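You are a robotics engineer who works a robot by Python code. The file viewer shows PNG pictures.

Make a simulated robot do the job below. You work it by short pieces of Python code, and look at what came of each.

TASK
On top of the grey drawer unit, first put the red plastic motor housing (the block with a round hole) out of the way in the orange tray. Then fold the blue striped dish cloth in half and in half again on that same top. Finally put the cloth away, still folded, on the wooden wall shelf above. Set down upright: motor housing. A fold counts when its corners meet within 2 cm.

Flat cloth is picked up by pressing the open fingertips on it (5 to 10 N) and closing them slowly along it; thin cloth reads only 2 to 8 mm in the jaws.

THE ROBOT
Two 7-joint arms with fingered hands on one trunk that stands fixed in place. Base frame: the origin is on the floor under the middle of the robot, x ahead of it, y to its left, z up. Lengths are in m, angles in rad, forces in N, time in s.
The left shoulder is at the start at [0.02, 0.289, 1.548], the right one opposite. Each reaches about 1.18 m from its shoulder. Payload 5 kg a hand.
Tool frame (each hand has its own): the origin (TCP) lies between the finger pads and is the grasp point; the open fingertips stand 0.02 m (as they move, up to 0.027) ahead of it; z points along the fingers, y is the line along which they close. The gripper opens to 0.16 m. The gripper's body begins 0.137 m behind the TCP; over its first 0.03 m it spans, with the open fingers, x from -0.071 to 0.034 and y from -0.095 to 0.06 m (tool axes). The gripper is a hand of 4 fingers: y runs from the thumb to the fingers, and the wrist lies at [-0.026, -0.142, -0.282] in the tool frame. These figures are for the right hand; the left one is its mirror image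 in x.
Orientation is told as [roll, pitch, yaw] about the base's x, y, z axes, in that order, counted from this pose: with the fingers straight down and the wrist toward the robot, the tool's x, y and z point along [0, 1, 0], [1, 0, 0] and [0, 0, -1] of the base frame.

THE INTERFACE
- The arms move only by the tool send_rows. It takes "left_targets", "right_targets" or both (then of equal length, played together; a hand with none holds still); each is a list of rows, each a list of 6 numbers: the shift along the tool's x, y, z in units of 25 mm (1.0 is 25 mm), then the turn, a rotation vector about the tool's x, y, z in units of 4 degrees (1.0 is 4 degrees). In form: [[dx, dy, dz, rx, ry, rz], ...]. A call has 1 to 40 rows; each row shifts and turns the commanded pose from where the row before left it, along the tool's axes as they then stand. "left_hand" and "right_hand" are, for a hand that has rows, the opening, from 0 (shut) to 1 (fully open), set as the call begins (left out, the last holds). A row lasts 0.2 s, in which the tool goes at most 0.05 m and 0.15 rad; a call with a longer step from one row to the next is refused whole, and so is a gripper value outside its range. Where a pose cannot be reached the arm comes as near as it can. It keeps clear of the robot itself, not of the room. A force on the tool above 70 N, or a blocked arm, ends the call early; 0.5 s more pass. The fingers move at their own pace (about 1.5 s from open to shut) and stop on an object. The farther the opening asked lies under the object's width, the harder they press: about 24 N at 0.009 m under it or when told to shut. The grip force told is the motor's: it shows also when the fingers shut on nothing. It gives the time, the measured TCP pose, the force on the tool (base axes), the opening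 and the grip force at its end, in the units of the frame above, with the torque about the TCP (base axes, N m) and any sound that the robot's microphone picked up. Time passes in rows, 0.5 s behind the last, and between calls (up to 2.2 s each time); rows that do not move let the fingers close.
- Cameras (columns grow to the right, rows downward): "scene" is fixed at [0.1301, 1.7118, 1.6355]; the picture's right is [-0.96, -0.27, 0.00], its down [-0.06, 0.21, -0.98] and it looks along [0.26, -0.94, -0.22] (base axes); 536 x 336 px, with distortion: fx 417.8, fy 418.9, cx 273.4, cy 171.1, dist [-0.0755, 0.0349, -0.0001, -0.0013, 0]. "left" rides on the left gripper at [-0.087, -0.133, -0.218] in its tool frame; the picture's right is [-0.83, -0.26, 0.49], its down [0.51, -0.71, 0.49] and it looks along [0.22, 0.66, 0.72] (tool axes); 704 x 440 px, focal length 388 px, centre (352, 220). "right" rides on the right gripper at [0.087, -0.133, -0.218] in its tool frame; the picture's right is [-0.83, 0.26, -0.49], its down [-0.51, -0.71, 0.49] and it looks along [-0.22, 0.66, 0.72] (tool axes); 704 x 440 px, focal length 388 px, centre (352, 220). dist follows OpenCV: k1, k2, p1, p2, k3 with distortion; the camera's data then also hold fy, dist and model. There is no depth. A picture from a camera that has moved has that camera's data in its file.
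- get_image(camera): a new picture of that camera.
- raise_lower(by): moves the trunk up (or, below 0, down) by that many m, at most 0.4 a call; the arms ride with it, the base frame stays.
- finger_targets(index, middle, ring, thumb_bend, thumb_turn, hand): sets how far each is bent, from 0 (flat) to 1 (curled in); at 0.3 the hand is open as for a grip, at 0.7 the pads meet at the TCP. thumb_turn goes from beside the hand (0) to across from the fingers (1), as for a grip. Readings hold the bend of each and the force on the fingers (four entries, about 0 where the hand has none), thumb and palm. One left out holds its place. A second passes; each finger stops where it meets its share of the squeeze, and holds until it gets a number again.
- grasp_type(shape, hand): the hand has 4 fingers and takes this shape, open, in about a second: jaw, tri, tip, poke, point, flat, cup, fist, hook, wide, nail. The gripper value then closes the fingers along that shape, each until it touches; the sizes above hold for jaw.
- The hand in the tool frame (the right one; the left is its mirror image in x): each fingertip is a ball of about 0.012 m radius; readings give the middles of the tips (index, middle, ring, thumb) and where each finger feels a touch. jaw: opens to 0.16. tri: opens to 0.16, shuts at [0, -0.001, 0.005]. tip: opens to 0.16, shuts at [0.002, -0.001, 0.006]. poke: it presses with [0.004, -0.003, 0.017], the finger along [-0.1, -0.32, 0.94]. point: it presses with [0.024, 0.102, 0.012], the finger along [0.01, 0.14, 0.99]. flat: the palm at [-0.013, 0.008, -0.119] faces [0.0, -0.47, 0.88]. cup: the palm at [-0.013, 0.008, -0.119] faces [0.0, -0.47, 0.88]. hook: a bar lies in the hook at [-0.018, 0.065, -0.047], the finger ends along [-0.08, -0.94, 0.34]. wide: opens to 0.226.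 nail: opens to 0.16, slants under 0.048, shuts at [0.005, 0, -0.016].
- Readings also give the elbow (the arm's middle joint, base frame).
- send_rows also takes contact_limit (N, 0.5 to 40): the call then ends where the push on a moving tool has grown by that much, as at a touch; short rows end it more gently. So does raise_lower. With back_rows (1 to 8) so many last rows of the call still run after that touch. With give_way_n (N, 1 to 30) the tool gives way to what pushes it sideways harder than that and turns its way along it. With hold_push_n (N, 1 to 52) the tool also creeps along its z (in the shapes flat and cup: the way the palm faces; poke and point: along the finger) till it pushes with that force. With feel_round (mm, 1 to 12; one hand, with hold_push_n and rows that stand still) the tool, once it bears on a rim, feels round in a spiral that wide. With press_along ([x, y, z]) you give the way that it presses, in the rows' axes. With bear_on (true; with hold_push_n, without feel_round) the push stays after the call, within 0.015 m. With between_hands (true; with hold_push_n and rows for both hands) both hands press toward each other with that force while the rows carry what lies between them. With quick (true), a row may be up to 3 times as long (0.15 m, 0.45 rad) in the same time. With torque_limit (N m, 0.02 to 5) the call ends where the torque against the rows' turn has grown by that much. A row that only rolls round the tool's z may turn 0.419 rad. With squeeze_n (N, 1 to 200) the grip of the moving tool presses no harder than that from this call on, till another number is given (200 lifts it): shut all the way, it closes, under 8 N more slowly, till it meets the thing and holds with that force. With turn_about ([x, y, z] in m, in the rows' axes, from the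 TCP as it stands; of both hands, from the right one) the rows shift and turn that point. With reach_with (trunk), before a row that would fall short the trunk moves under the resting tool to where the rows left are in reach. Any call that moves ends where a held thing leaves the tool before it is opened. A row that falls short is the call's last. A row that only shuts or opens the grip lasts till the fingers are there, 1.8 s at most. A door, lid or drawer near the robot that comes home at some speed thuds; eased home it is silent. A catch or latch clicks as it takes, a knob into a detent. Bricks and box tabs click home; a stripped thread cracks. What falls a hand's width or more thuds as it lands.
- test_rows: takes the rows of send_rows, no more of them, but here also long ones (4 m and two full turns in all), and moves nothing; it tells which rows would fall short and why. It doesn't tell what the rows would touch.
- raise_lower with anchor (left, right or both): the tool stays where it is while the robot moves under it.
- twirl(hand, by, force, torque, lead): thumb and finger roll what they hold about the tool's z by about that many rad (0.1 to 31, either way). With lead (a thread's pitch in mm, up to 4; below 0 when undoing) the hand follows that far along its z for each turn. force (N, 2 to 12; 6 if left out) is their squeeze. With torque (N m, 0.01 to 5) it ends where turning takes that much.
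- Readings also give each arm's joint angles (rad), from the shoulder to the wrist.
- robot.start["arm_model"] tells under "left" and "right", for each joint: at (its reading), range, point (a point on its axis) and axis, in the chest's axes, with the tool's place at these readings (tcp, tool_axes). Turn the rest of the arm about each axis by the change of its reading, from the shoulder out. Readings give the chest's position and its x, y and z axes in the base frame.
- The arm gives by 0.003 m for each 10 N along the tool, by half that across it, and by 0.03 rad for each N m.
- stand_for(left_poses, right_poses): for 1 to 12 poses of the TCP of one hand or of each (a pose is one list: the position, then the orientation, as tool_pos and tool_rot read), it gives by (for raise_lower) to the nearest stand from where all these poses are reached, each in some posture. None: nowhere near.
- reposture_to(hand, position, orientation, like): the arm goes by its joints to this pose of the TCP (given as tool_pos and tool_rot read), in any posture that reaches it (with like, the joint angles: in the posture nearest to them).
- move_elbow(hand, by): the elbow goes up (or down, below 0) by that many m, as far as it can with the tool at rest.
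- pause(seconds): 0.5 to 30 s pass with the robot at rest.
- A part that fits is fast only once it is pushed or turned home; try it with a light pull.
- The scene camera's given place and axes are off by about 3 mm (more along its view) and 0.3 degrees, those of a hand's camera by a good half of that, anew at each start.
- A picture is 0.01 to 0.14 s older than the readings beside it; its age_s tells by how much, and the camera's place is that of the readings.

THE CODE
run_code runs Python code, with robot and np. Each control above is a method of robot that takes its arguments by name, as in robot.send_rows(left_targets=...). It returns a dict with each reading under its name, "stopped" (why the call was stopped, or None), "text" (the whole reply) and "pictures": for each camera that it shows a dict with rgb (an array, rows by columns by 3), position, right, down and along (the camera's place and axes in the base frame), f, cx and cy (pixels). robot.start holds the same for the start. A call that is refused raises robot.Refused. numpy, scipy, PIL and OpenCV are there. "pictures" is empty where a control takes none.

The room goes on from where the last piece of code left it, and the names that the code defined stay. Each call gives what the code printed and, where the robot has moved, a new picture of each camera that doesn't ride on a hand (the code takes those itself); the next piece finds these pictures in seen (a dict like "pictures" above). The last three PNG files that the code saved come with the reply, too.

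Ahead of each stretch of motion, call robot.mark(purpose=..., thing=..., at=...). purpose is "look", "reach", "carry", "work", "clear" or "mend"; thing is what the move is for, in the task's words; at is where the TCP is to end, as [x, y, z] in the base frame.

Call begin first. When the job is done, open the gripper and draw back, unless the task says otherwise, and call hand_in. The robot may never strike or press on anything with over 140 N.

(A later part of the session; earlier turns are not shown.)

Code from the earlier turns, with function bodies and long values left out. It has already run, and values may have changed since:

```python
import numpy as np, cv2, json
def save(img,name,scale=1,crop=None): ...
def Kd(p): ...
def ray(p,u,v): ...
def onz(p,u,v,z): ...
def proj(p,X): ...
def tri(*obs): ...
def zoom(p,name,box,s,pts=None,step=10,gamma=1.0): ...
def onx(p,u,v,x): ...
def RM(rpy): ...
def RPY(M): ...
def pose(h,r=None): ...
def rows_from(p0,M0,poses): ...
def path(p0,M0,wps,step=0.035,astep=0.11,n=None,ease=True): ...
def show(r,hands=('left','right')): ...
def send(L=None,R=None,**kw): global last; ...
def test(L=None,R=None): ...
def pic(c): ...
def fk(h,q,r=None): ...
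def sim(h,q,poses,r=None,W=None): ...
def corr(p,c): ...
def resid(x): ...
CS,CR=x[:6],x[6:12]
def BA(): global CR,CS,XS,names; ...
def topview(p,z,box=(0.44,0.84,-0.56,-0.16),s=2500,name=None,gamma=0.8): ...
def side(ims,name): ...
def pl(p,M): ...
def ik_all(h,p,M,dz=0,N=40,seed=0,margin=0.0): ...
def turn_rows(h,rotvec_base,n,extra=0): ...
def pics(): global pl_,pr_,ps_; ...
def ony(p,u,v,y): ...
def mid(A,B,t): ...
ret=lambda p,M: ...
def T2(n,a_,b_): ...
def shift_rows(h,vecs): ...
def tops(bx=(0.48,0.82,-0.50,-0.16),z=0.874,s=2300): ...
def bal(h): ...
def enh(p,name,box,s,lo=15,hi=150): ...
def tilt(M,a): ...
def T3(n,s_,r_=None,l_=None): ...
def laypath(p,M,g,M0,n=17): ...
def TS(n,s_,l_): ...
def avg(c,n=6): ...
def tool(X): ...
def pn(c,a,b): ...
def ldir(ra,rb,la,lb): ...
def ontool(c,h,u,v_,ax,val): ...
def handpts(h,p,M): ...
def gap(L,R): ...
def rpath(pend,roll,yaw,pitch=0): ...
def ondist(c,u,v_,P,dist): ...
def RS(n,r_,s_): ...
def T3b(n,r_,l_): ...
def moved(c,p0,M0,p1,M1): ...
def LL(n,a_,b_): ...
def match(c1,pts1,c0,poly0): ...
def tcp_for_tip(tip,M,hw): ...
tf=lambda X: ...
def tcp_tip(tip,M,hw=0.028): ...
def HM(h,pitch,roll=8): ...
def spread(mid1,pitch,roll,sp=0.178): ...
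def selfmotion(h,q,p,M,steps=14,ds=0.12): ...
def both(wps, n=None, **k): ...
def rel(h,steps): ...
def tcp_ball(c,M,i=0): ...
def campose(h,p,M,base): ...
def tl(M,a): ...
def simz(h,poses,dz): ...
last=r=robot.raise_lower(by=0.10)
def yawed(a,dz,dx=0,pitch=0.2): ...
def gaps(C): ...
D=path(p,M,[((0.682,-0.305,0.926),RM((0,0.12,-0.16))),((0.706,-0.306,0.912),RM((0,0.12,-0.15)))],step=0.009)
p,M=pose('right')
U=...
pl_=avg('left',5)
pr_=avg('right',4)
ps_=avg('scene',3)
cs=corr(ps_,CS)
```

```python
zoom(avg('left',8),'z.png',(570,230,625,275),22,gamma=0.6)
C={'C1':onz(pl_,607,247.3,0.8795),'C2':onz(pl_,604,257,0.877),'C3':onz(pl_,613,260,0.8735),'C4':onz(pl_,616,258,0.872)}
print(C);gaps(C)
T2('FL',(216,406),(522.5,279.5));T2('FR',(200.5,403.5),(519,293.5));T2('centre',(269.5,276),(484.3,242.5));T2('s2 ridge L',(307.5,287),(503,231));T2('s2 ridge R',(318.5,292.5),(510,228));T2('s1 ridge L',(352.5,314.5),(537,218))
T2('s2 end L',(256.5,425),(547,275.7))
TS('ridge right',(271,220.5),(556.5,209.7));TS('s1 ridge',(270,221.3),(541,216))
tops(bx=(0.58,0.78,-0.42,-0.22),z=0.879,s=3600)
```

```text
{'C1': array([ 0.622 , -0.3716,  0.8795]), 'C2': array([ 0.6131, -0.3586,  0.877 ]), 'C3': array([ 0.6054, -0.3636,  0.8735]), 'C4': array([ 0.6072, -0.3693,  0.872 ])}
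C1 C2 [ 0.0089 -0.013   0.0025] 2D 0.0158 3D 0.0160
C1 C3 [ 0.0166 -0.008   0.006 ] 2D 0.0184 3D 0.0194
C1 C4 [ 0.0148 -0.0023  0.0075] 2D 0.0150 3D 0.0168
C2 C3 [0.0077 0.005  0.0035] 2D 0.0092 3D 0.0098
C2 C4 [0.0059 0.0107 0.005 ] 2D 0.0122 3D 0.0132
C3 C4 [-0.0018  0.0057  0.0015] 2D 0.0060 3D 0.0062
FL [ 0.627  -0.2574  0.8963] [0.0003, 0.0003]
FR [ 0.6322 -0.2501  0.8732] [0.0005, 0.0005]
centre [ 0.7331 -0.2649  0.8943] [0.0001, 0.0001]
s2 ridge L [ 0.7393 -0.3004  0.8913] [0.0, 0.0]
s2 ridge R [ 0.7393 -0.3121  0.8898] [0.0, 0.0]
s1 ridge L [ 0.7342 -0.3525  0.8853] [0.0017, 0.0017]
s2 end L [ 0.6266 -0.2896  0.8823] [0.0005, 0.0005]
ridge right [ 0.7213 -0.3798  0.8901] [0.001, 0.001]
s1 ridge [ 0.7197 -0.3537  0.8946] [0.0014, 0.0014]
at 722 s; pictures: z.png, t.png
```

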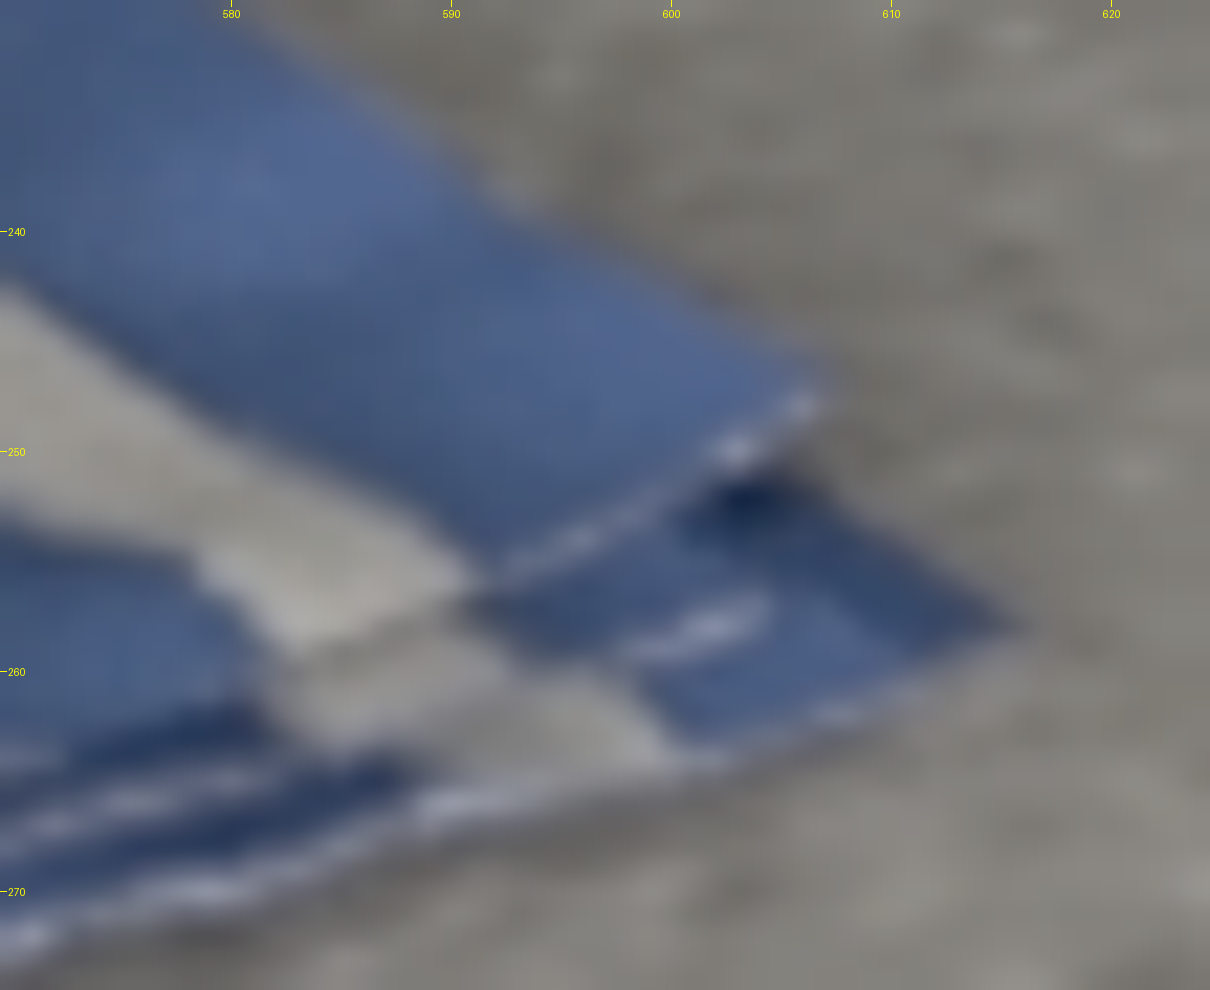

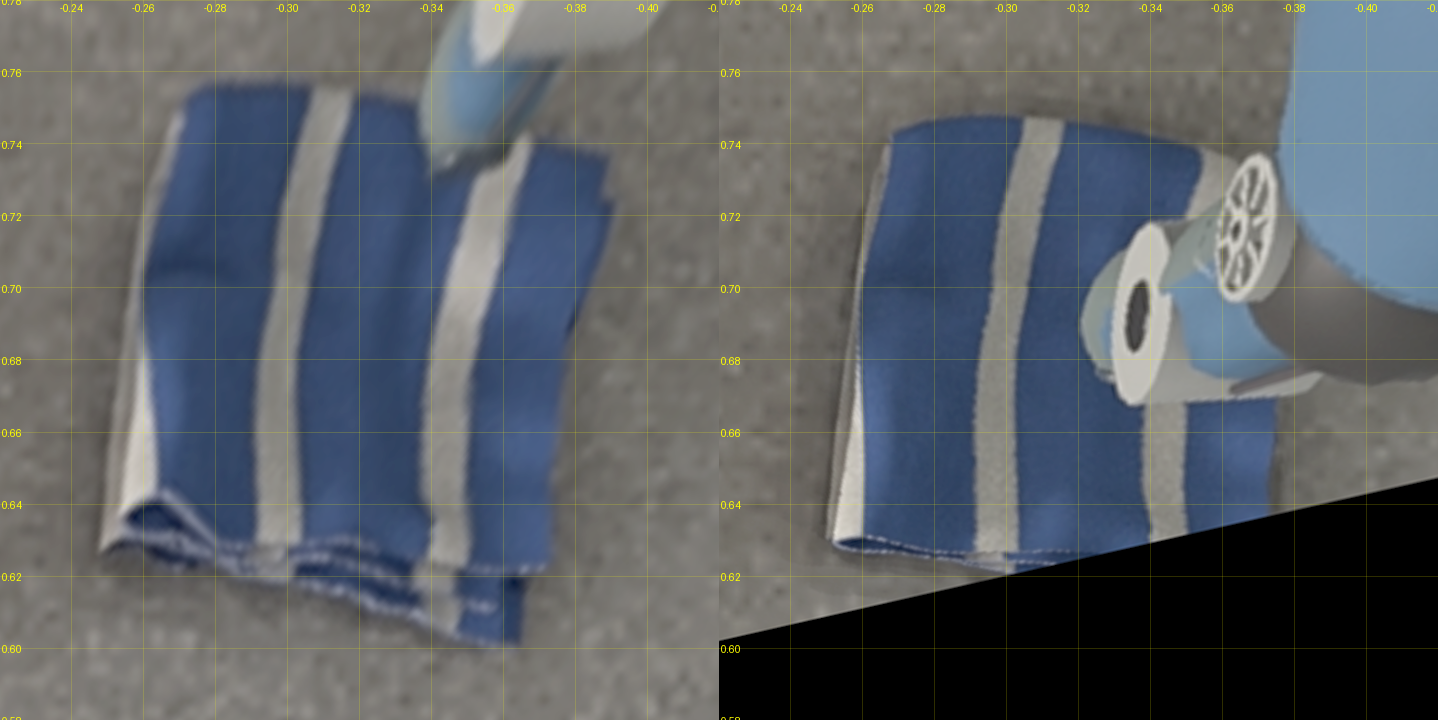

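```python
C={'C1':onz(pl_,606.7,247.2,0.878),'C2':onz(pl_,604.3,256.7,0.8755),'C3':onz(pl_,612.3,259.8,0.871),'C4':onz(pl_,616,258,0.870)}
gaps(C)
zoom(ps_,'z.png',(120,110,290,215),8,gamma=0.7,pts=proj(cs,np.array([(0.80,-0.55,1.321),(1.055,-0.55,1.321),(0.80,0.38,1.321),(1.055,0.38,1.321),(0.85,-0.36,1.321),(0.85,-0.24,1.321),(0.97,-0.36,1.321),(0.97,-0.24,1.321)])))
print(robot.stand_for(right_poses=[[0.83,-0.30,1.45,0,0,0],[0.96,-0.30,1.355,0,0,0],[0.97,-0.30,1.40,0,-0.1,0]]))
```

```text
C1 C2 [ 0.0092 -0.0124  0.0025] 2D 0.0154 3D 0.0156
C1 C3 [ 0.0154 -0.0075  0.007 ] 2D 0.0171 3D 0.0185
C1 C4 [ 0.0148 -0.0019  0.008 ] 2D 0.0149 3D 0.0169
C2 C3 [0.0062 0.0048 0.0045] 2D 0.0079 3D 0.0091
C2 C4 [0.0056 0.0105 0.0055] 2D 0.0119 3D 0.0131
C3 C4 [-0.0006  0.0056  0.001 ] 2D 0.0056 3D 0.0057
{'stopped': None, 'text': 'by: 0.1', 'by': 0.1, 'pictures': {}}
at 722 s; pictures: scene, z.png
```

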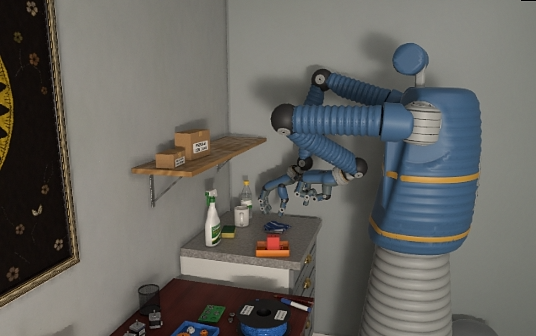

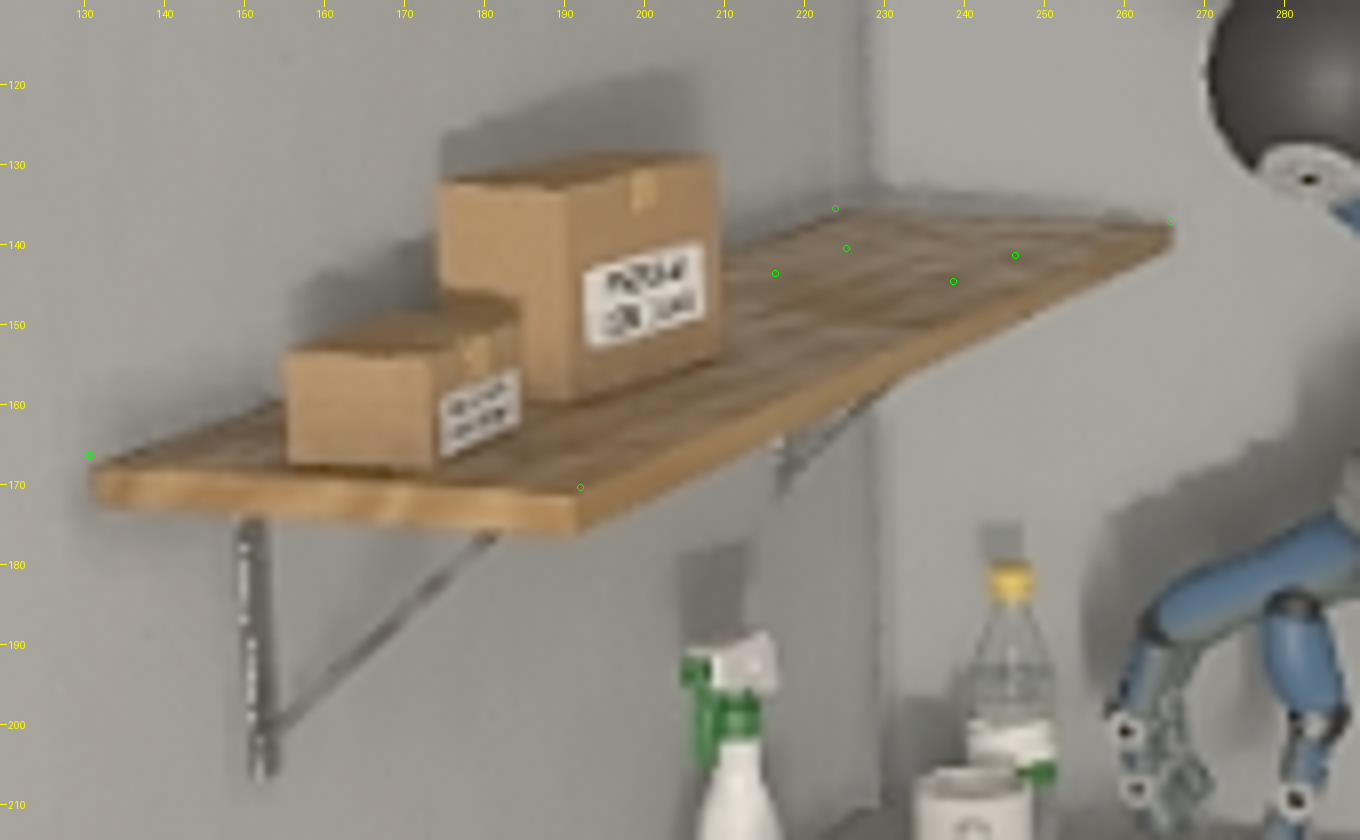

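```python
p,M=pose('right')
Mg=RM((0,0.025,-0.10))
G=np.array([0.719,-0.316,0.897])
robot.mark(purpose='reach',thing='blue striped dish cloth',at=[0.719,-0.316,0.892])
R=path(p,M,[(G+[0,0,0.035],Mg),(G,Mg)],step=0.014)
print(len(R),sim('right',last['right_joint angles'],R)[-1])
r=send(R=R,right_hand=0.37)
p,M=pose('right');print([p+M@np.array(t) for t in r['right_fingertips']])
r=send(R=[(p,M)]*4,hold_push_n=6)
print(bal('right'))
pl_=avg('left',2);zoom(pl_,'z.png',(450,170,630,310),8,gamma=0.6)
pr_=avg('right',2);cr=corr(pr_,CR*0.5);zoom(pr_,'z2.png',(200,200,460,440),5,gamma=0.6)
ps_=avg('scene',3);cs=corr(ps_,CS);zoom(ps_,'z3.png',(235,190,305,250),16,gamma=0.7)
```

```text
8 (array([ 1.8204,  0.1109,  0.0271,  1.606 ,  0.1078,  0.4104, -0.1305]), array([ 0.459 , -0.3376,  1.578 ]))
t 724.0 stopped: None
right pos [0.7186, -0.3161, 0.8988] rot [-0.002, 0.025, -0.098] F [-0.1, 0.4, 0.3] T [0.02, -0.03, -0.02] w 0.0578 grip 0.1 ff [0.1, 0.0, 0.0, 0.1, 0.0, 0.0] elbow [0.46, -0.3348, 1.5847]
  > right joints allow a turn about the tool's z of: [0.524, -1.92]
[array([ 0.7598, -0.3104,  0.8915]), array([ 0.758 , -0.3406,  0.8914]), array([ 0.7555, -0.368 ,  0.8971]), array([ 0.676 , -0.3114,  0.8944])]
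t 725.1 stopped: None
right pos [0.7192, -0.3163, 0.8914] rot [-0.001, 0.022, -0.097] F [-0.7, -0.9, 6.3] T [0.0, 0.01, -0.03] w 0.0582 grip 0.1 ff [4.1, 0.0, 0.1, 0.0, 0.1, 0.0] elbow [0.4611, -0.3378, 1.5785]
  > right joints allow a turn about the tool's z of: [0.524, -1.92]
(3.0, 3.3)
at 725 s; pictures: scene, z.png, z2.png, z3.png
```

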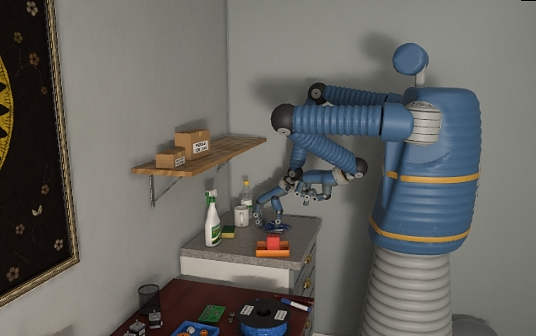

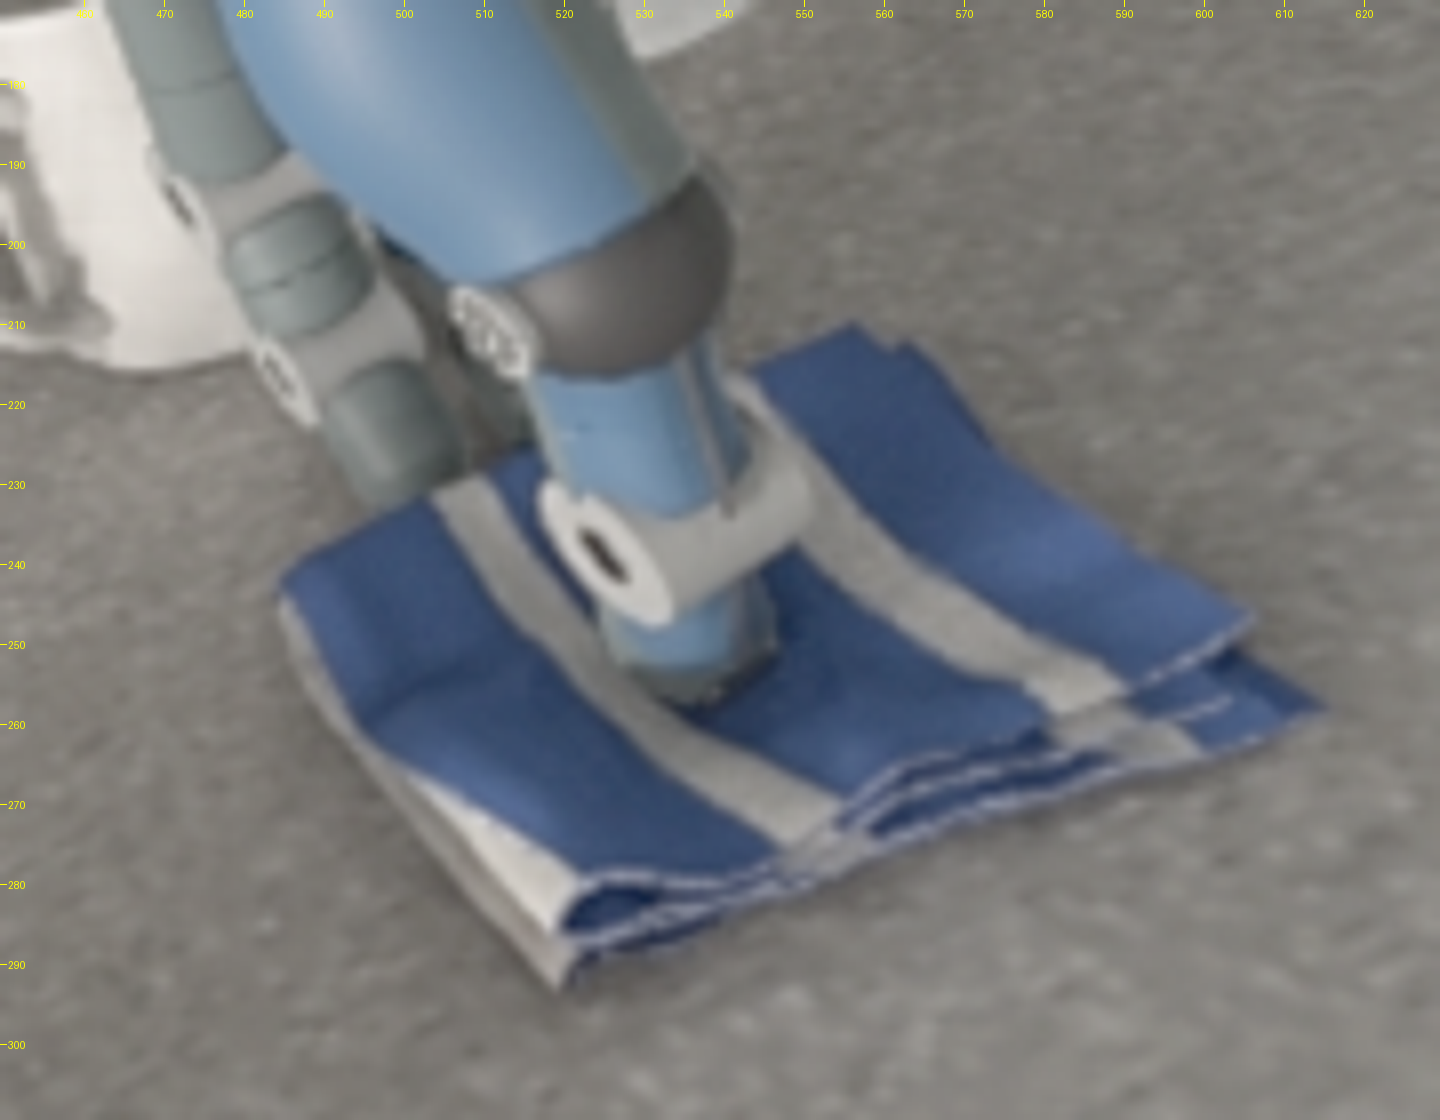

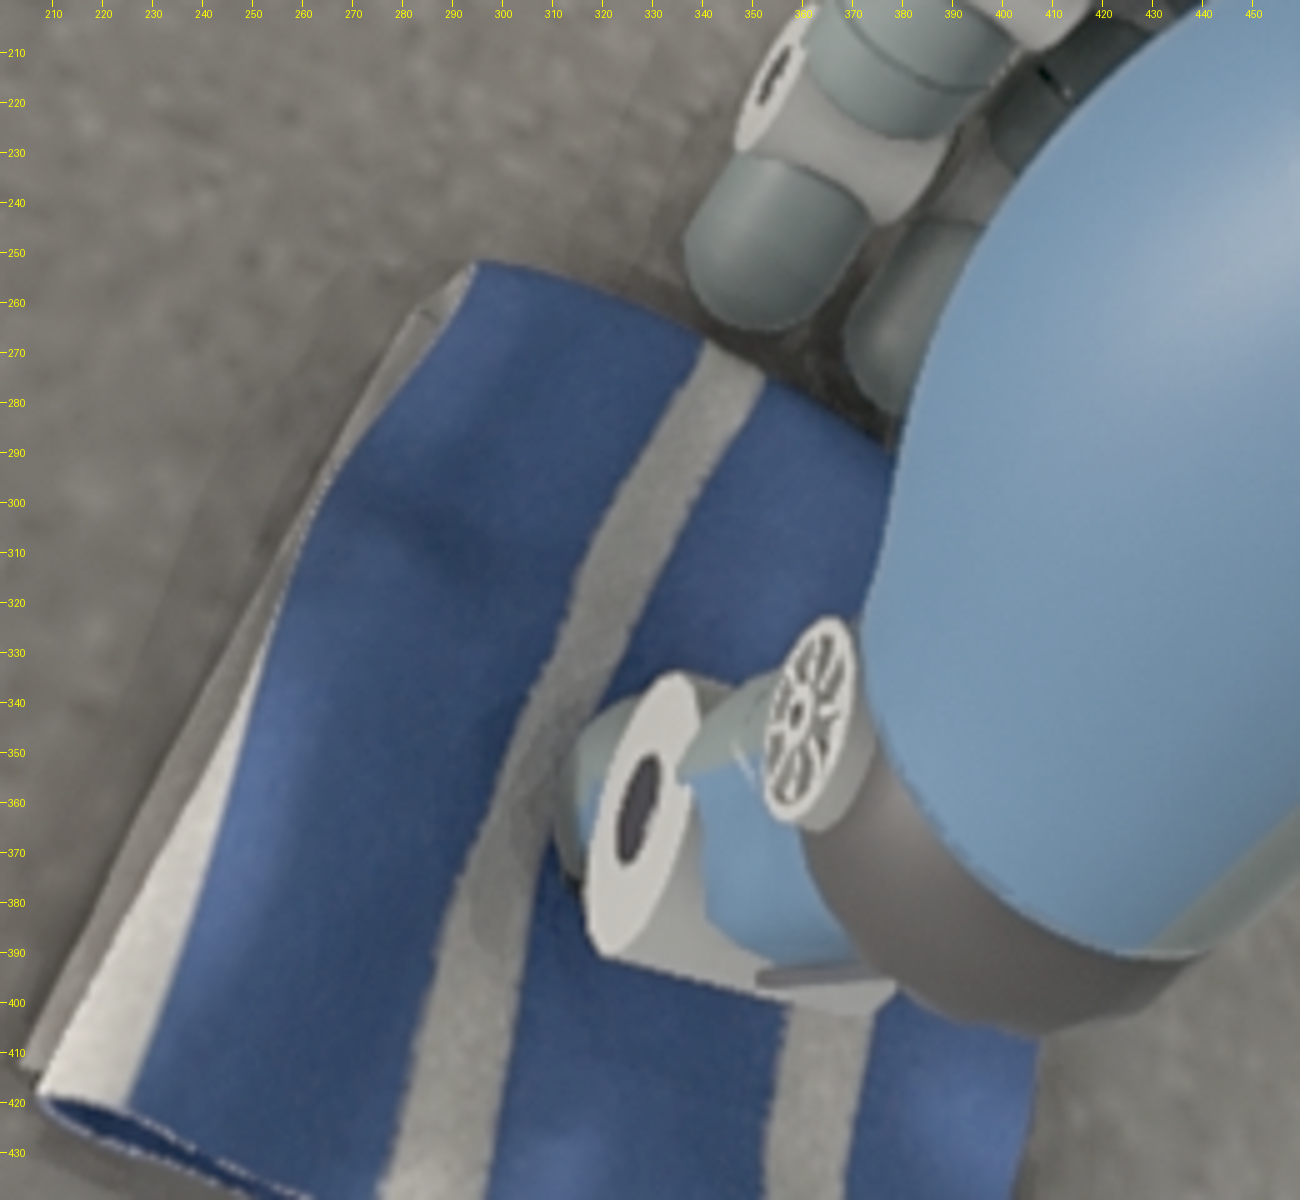

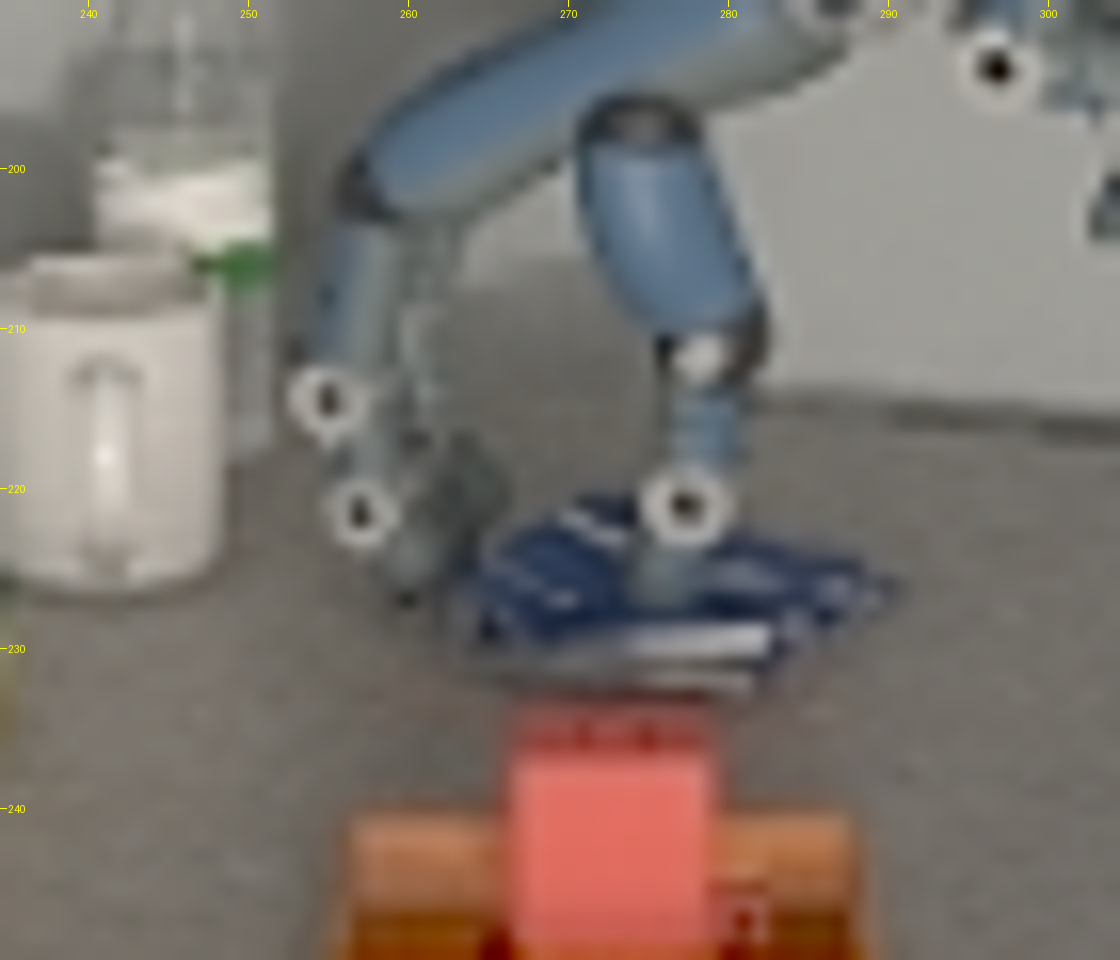

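```python
p,M=pose('right')
r=send(R=[(p,tl(M,-0.004*(i+1))) for i in range(3)]+[(p,tl(M,-0.012))],hold_push_n=6,right_hand=0.22)
print(bal('right'),r['right_fingertips'])
pl_=avg('left',2);zoom(pl_,'z.png',(450,170,630,310),8,gamma=0.6)
pr_=avg('right',2);cr=corr(pr_,CR*0.5);zoom(pr_,'z2.png',(200,200,460,440),5,gamma=0.6)
ps_=avg('scene',4);cs=corr(ps_,CS);zoom(ps_,'z3.png',(245,200,300,245),20,gamma=0.6)
```

```text
t 726.5 stopped: None
right pos [0.7201, -0.3166, 0.8895] rot [0.003, 0.016, -0.098] F [0.2, 0.3, 5.1] T [0.02, 0.08, 0.02] w 0.0294 grip 4.0 ff [1.8, 0.0, 0.1, 0.0, 0.0, 0.0] elbow [0.4579, -0.34, 1.5778]
  > right joints allow a turn about the tool's z of: [0.524, -0.698]
(4.9, 0.2) [[0.0095, 0.0226, 0.0045], [-0.0189, 0.0264, 0.0048], [-0.0477, 0.0233, 0.0016], [0.0, -0.0181, 0.0016]]
at 727 s; pictures: scene, z.png, z2.png, z3.png
```

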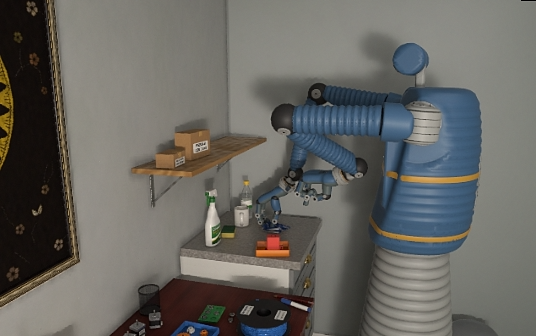

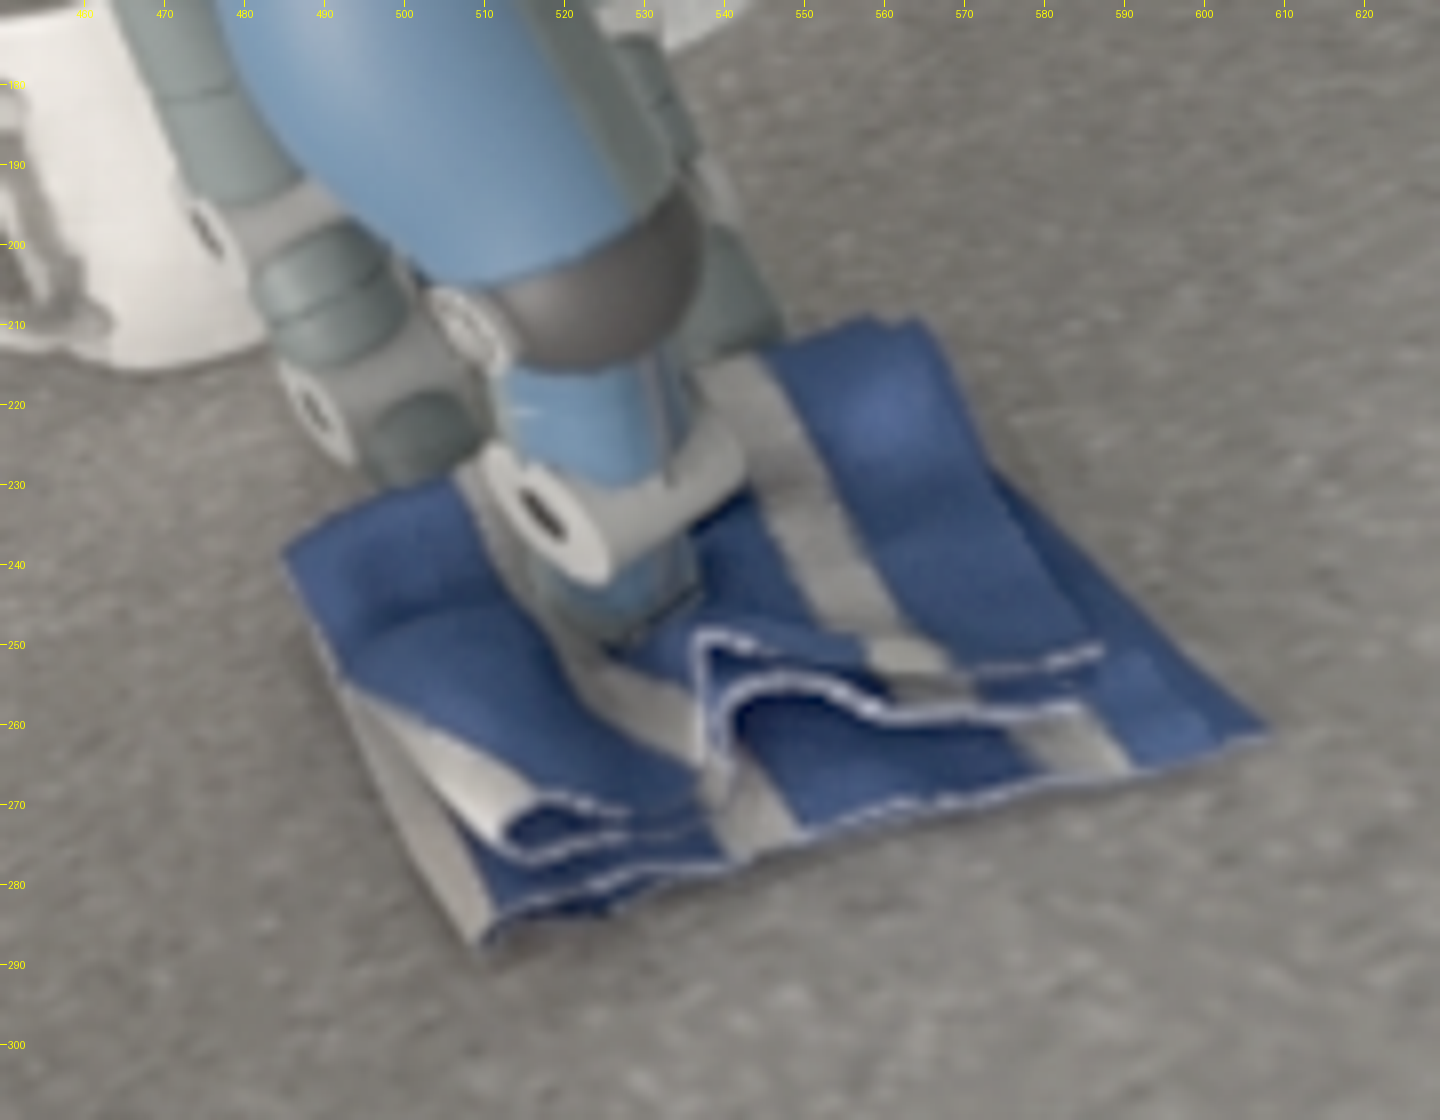

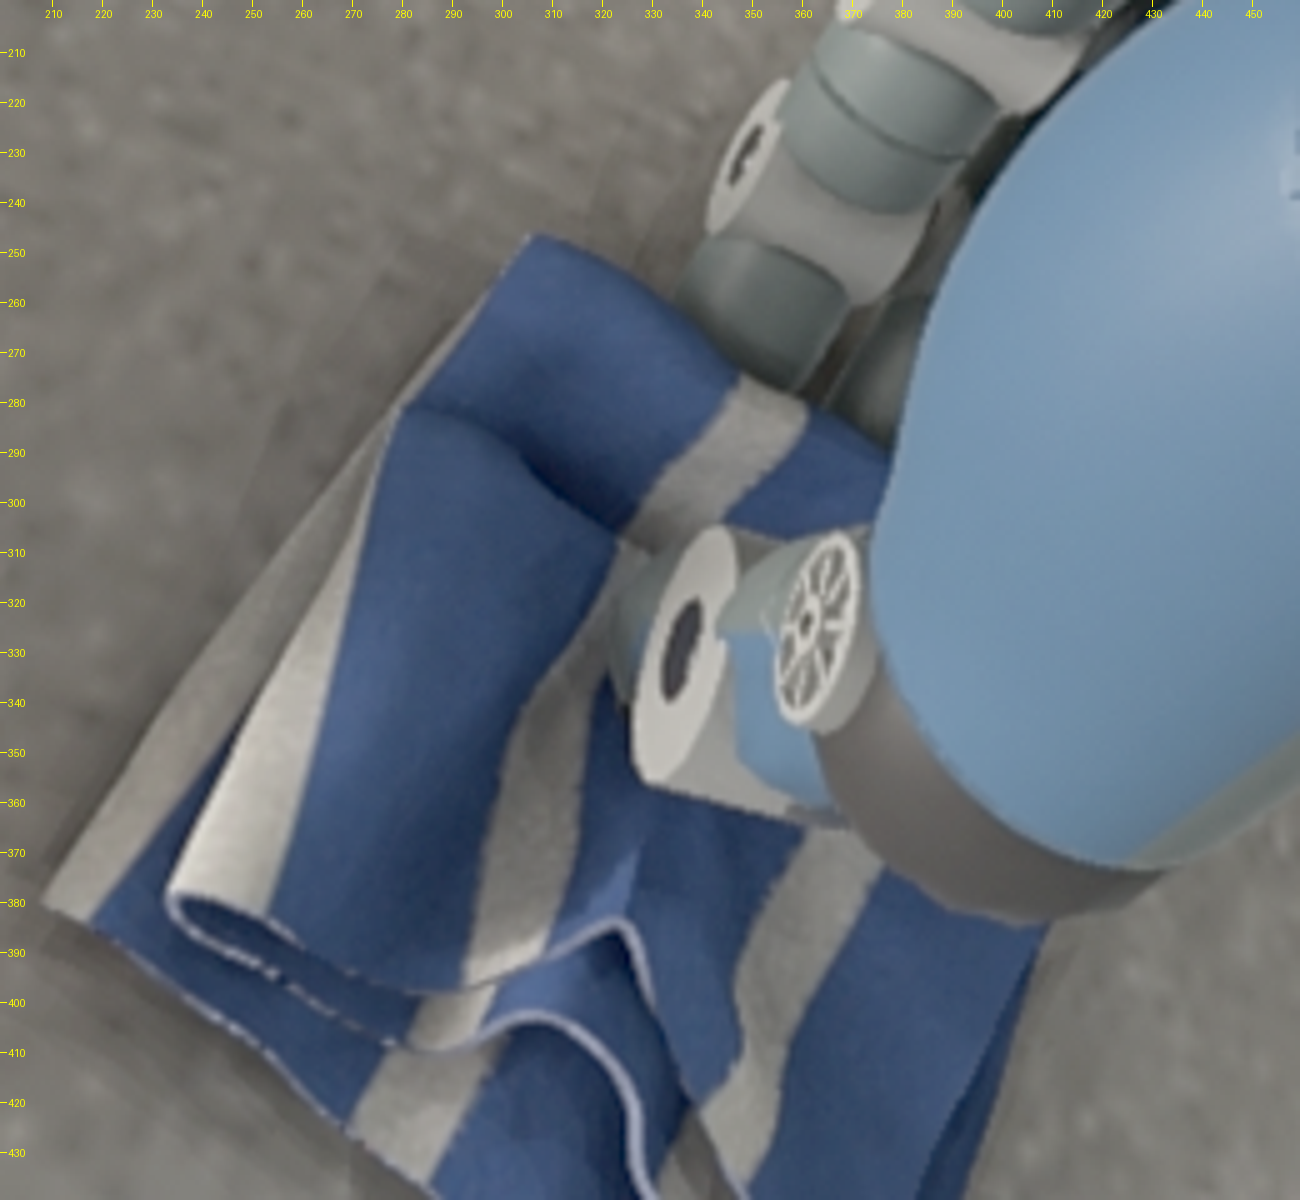

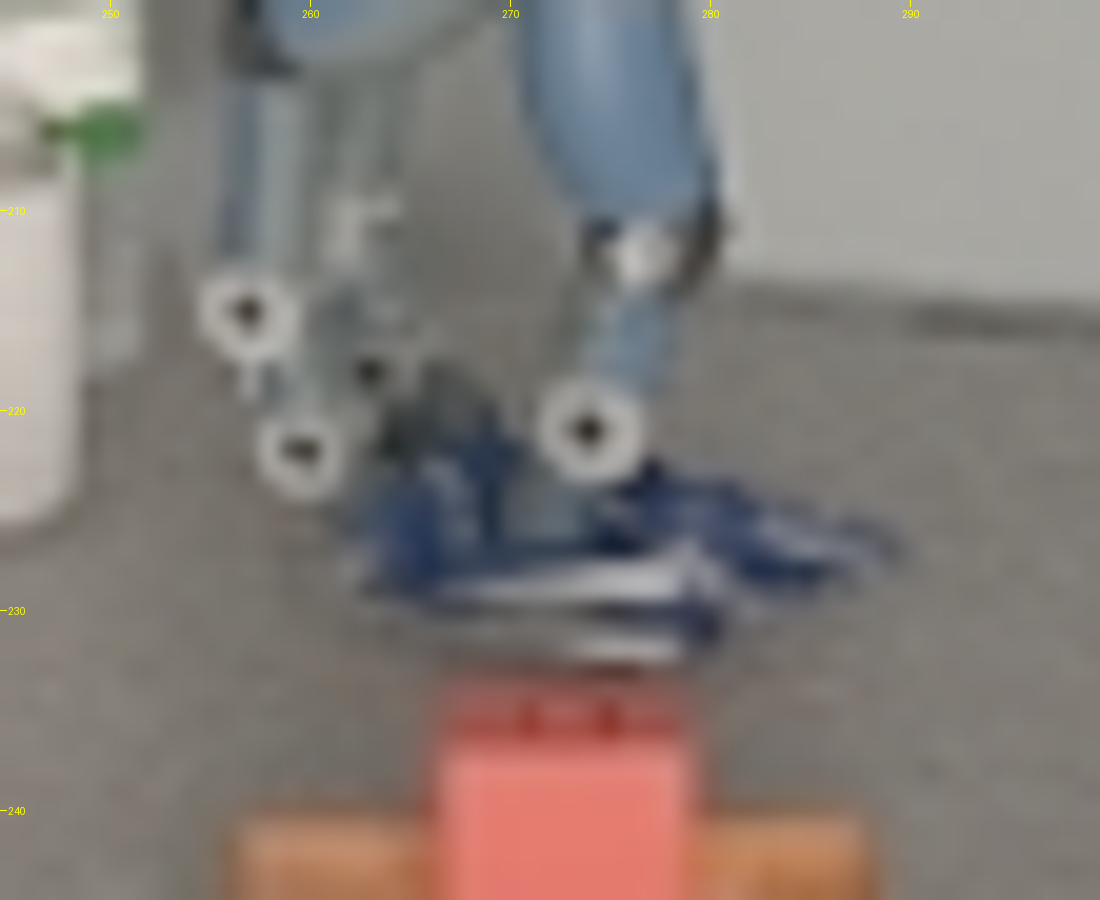

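```python
T2('FL',(254,381.5),(517.5,268.3));T2('FR',(207.5,380.5),(509.5,287.5));T2('top s2 end L',(292.5,397),(533,270.5));T2('bottom s2 end L',(269.5,426),(541,277.5));T2('centre',(306,246),(484.5,238.3))
T2('pleat top',(323,383.5),(537.5,248.5));T2('s2 ridge L',(347.5,274),(506,229.5))
for n,uv,z in (('C1',(587.5,250.7),0.88),('C2',(584.5,258),0.878),('C3',(601.5,263.5),0.872),('C4',(608.5,261),0.871)): print(n,onz(pl_,*uv,z))
```

```text
FL [ 0.6493 -0.2668  0.8953] [0.001, 0.001]
FR [ 0.6472 -0.247   0.875 ] [0.0007, 0.0007]
top s2 end L [ 0.6529 -0.2915  0.8763] [0.0052, 0.0052]
bottom s2 end L [ 0.6349 -0.2867  0.876 ] [0.0016, 0.0016]
centre [ 0.74   -0.2715  0.8952] [0.0012, 0.0012]
pleat top [ 0.6583 -0.3039  0.9001] [0.0002, 0.0002]
s2 ridge L [ 0.7325 -0.3045  0.896 ] [0.0015, 0.0015]
C1 [ 0.6321 -0.3526  0.88  ]
C2 [ 0.6258 -0.3423  0.878 ]
C3 [ 0.6103 -0.352   0.872 ]
C4 [ 0.6093 -0.3609  0.871 ]
at 727 s; pictures: none, as the robot has not moved
```

```python
p,M=pose('right')
robot.mark(purpose='carry',thing='blue striped dish cloth',at=[0.96,-0.30,1.36])
r=send(R=[(p,tl(M,-0.01)),(p,tl(M,-0.02)),(p,tl(M,-0.02))],hold_push_n=8)
print(bal('right'),r['right_fingertips'])
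p,M=pose('right')
r=send(R=[(p,M)]*5,hold_push_n=8,right_hand=0.0)
print(bal('right'),r['right_fingertips'])
pl_=avg('left',2);zoom(pl_,'z.png',(450,170,630,310),8,gamma=0.6)
pr_=avg('right',2);cr=corr(pr_,CR*0.5);zoom(pr_,'z2.png',(200,200,460,440),5,gamma=0.6)
ps_=avg('scene',4);cs=corr(ps_,CS);zoom(ps_,'z3.png',(245,200,300,245),20,gamma=0.6)
```

```text
t 728.0 stopped: None
right pos [0.7207, -0.316, 0.8914] rot [-0.004, -0.006, -0.098] F [0.9, -0.1, 9.8] T [0.03, 0.17, 0.0] w 0.0279 grip 0.4 ff [0.0, 0.0, 0.1, 0.0, 0.0, 0.1] elbow [0.4597, -0.3394, 1.5762]
  > right joints allow a turn about the tool's z of: [0.524, -0.698]
(9.1, 0.7) [[0.0105, 0.026, 0.0067], [-0.02, 0.0255, 0.006], [-0.0485, 0.0215, 0.0009], [0.0011, -0.0228, 0.0026]]
t 729.8 stopped: None
right pos [0.7189, -0.3157, 0.89] rot [0.001, -0.009, -0.098] F [-1.6, -0.4, 10.8] T [0.06, -0.04, 0.03] w 0.0124 grip 24.1 ff [6.1, 0.1, 0.1, 0.0, 0.0, 0.0] elbow [0.4601, -0.3412, 1.576]
  > right joints allow a turn about the tool's z of: [0.524, -0.698]
(4.6, 6.2) [[0.011, 0.0161, 0.005], [-0.0194, 0.0156, 0.0045], [-0.0476, 0.0148, 0.0009], [0.0022, -0.0082, 0.0009]]
at 730 s; pictures: scene, z.png, z2.png, z3.png
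```

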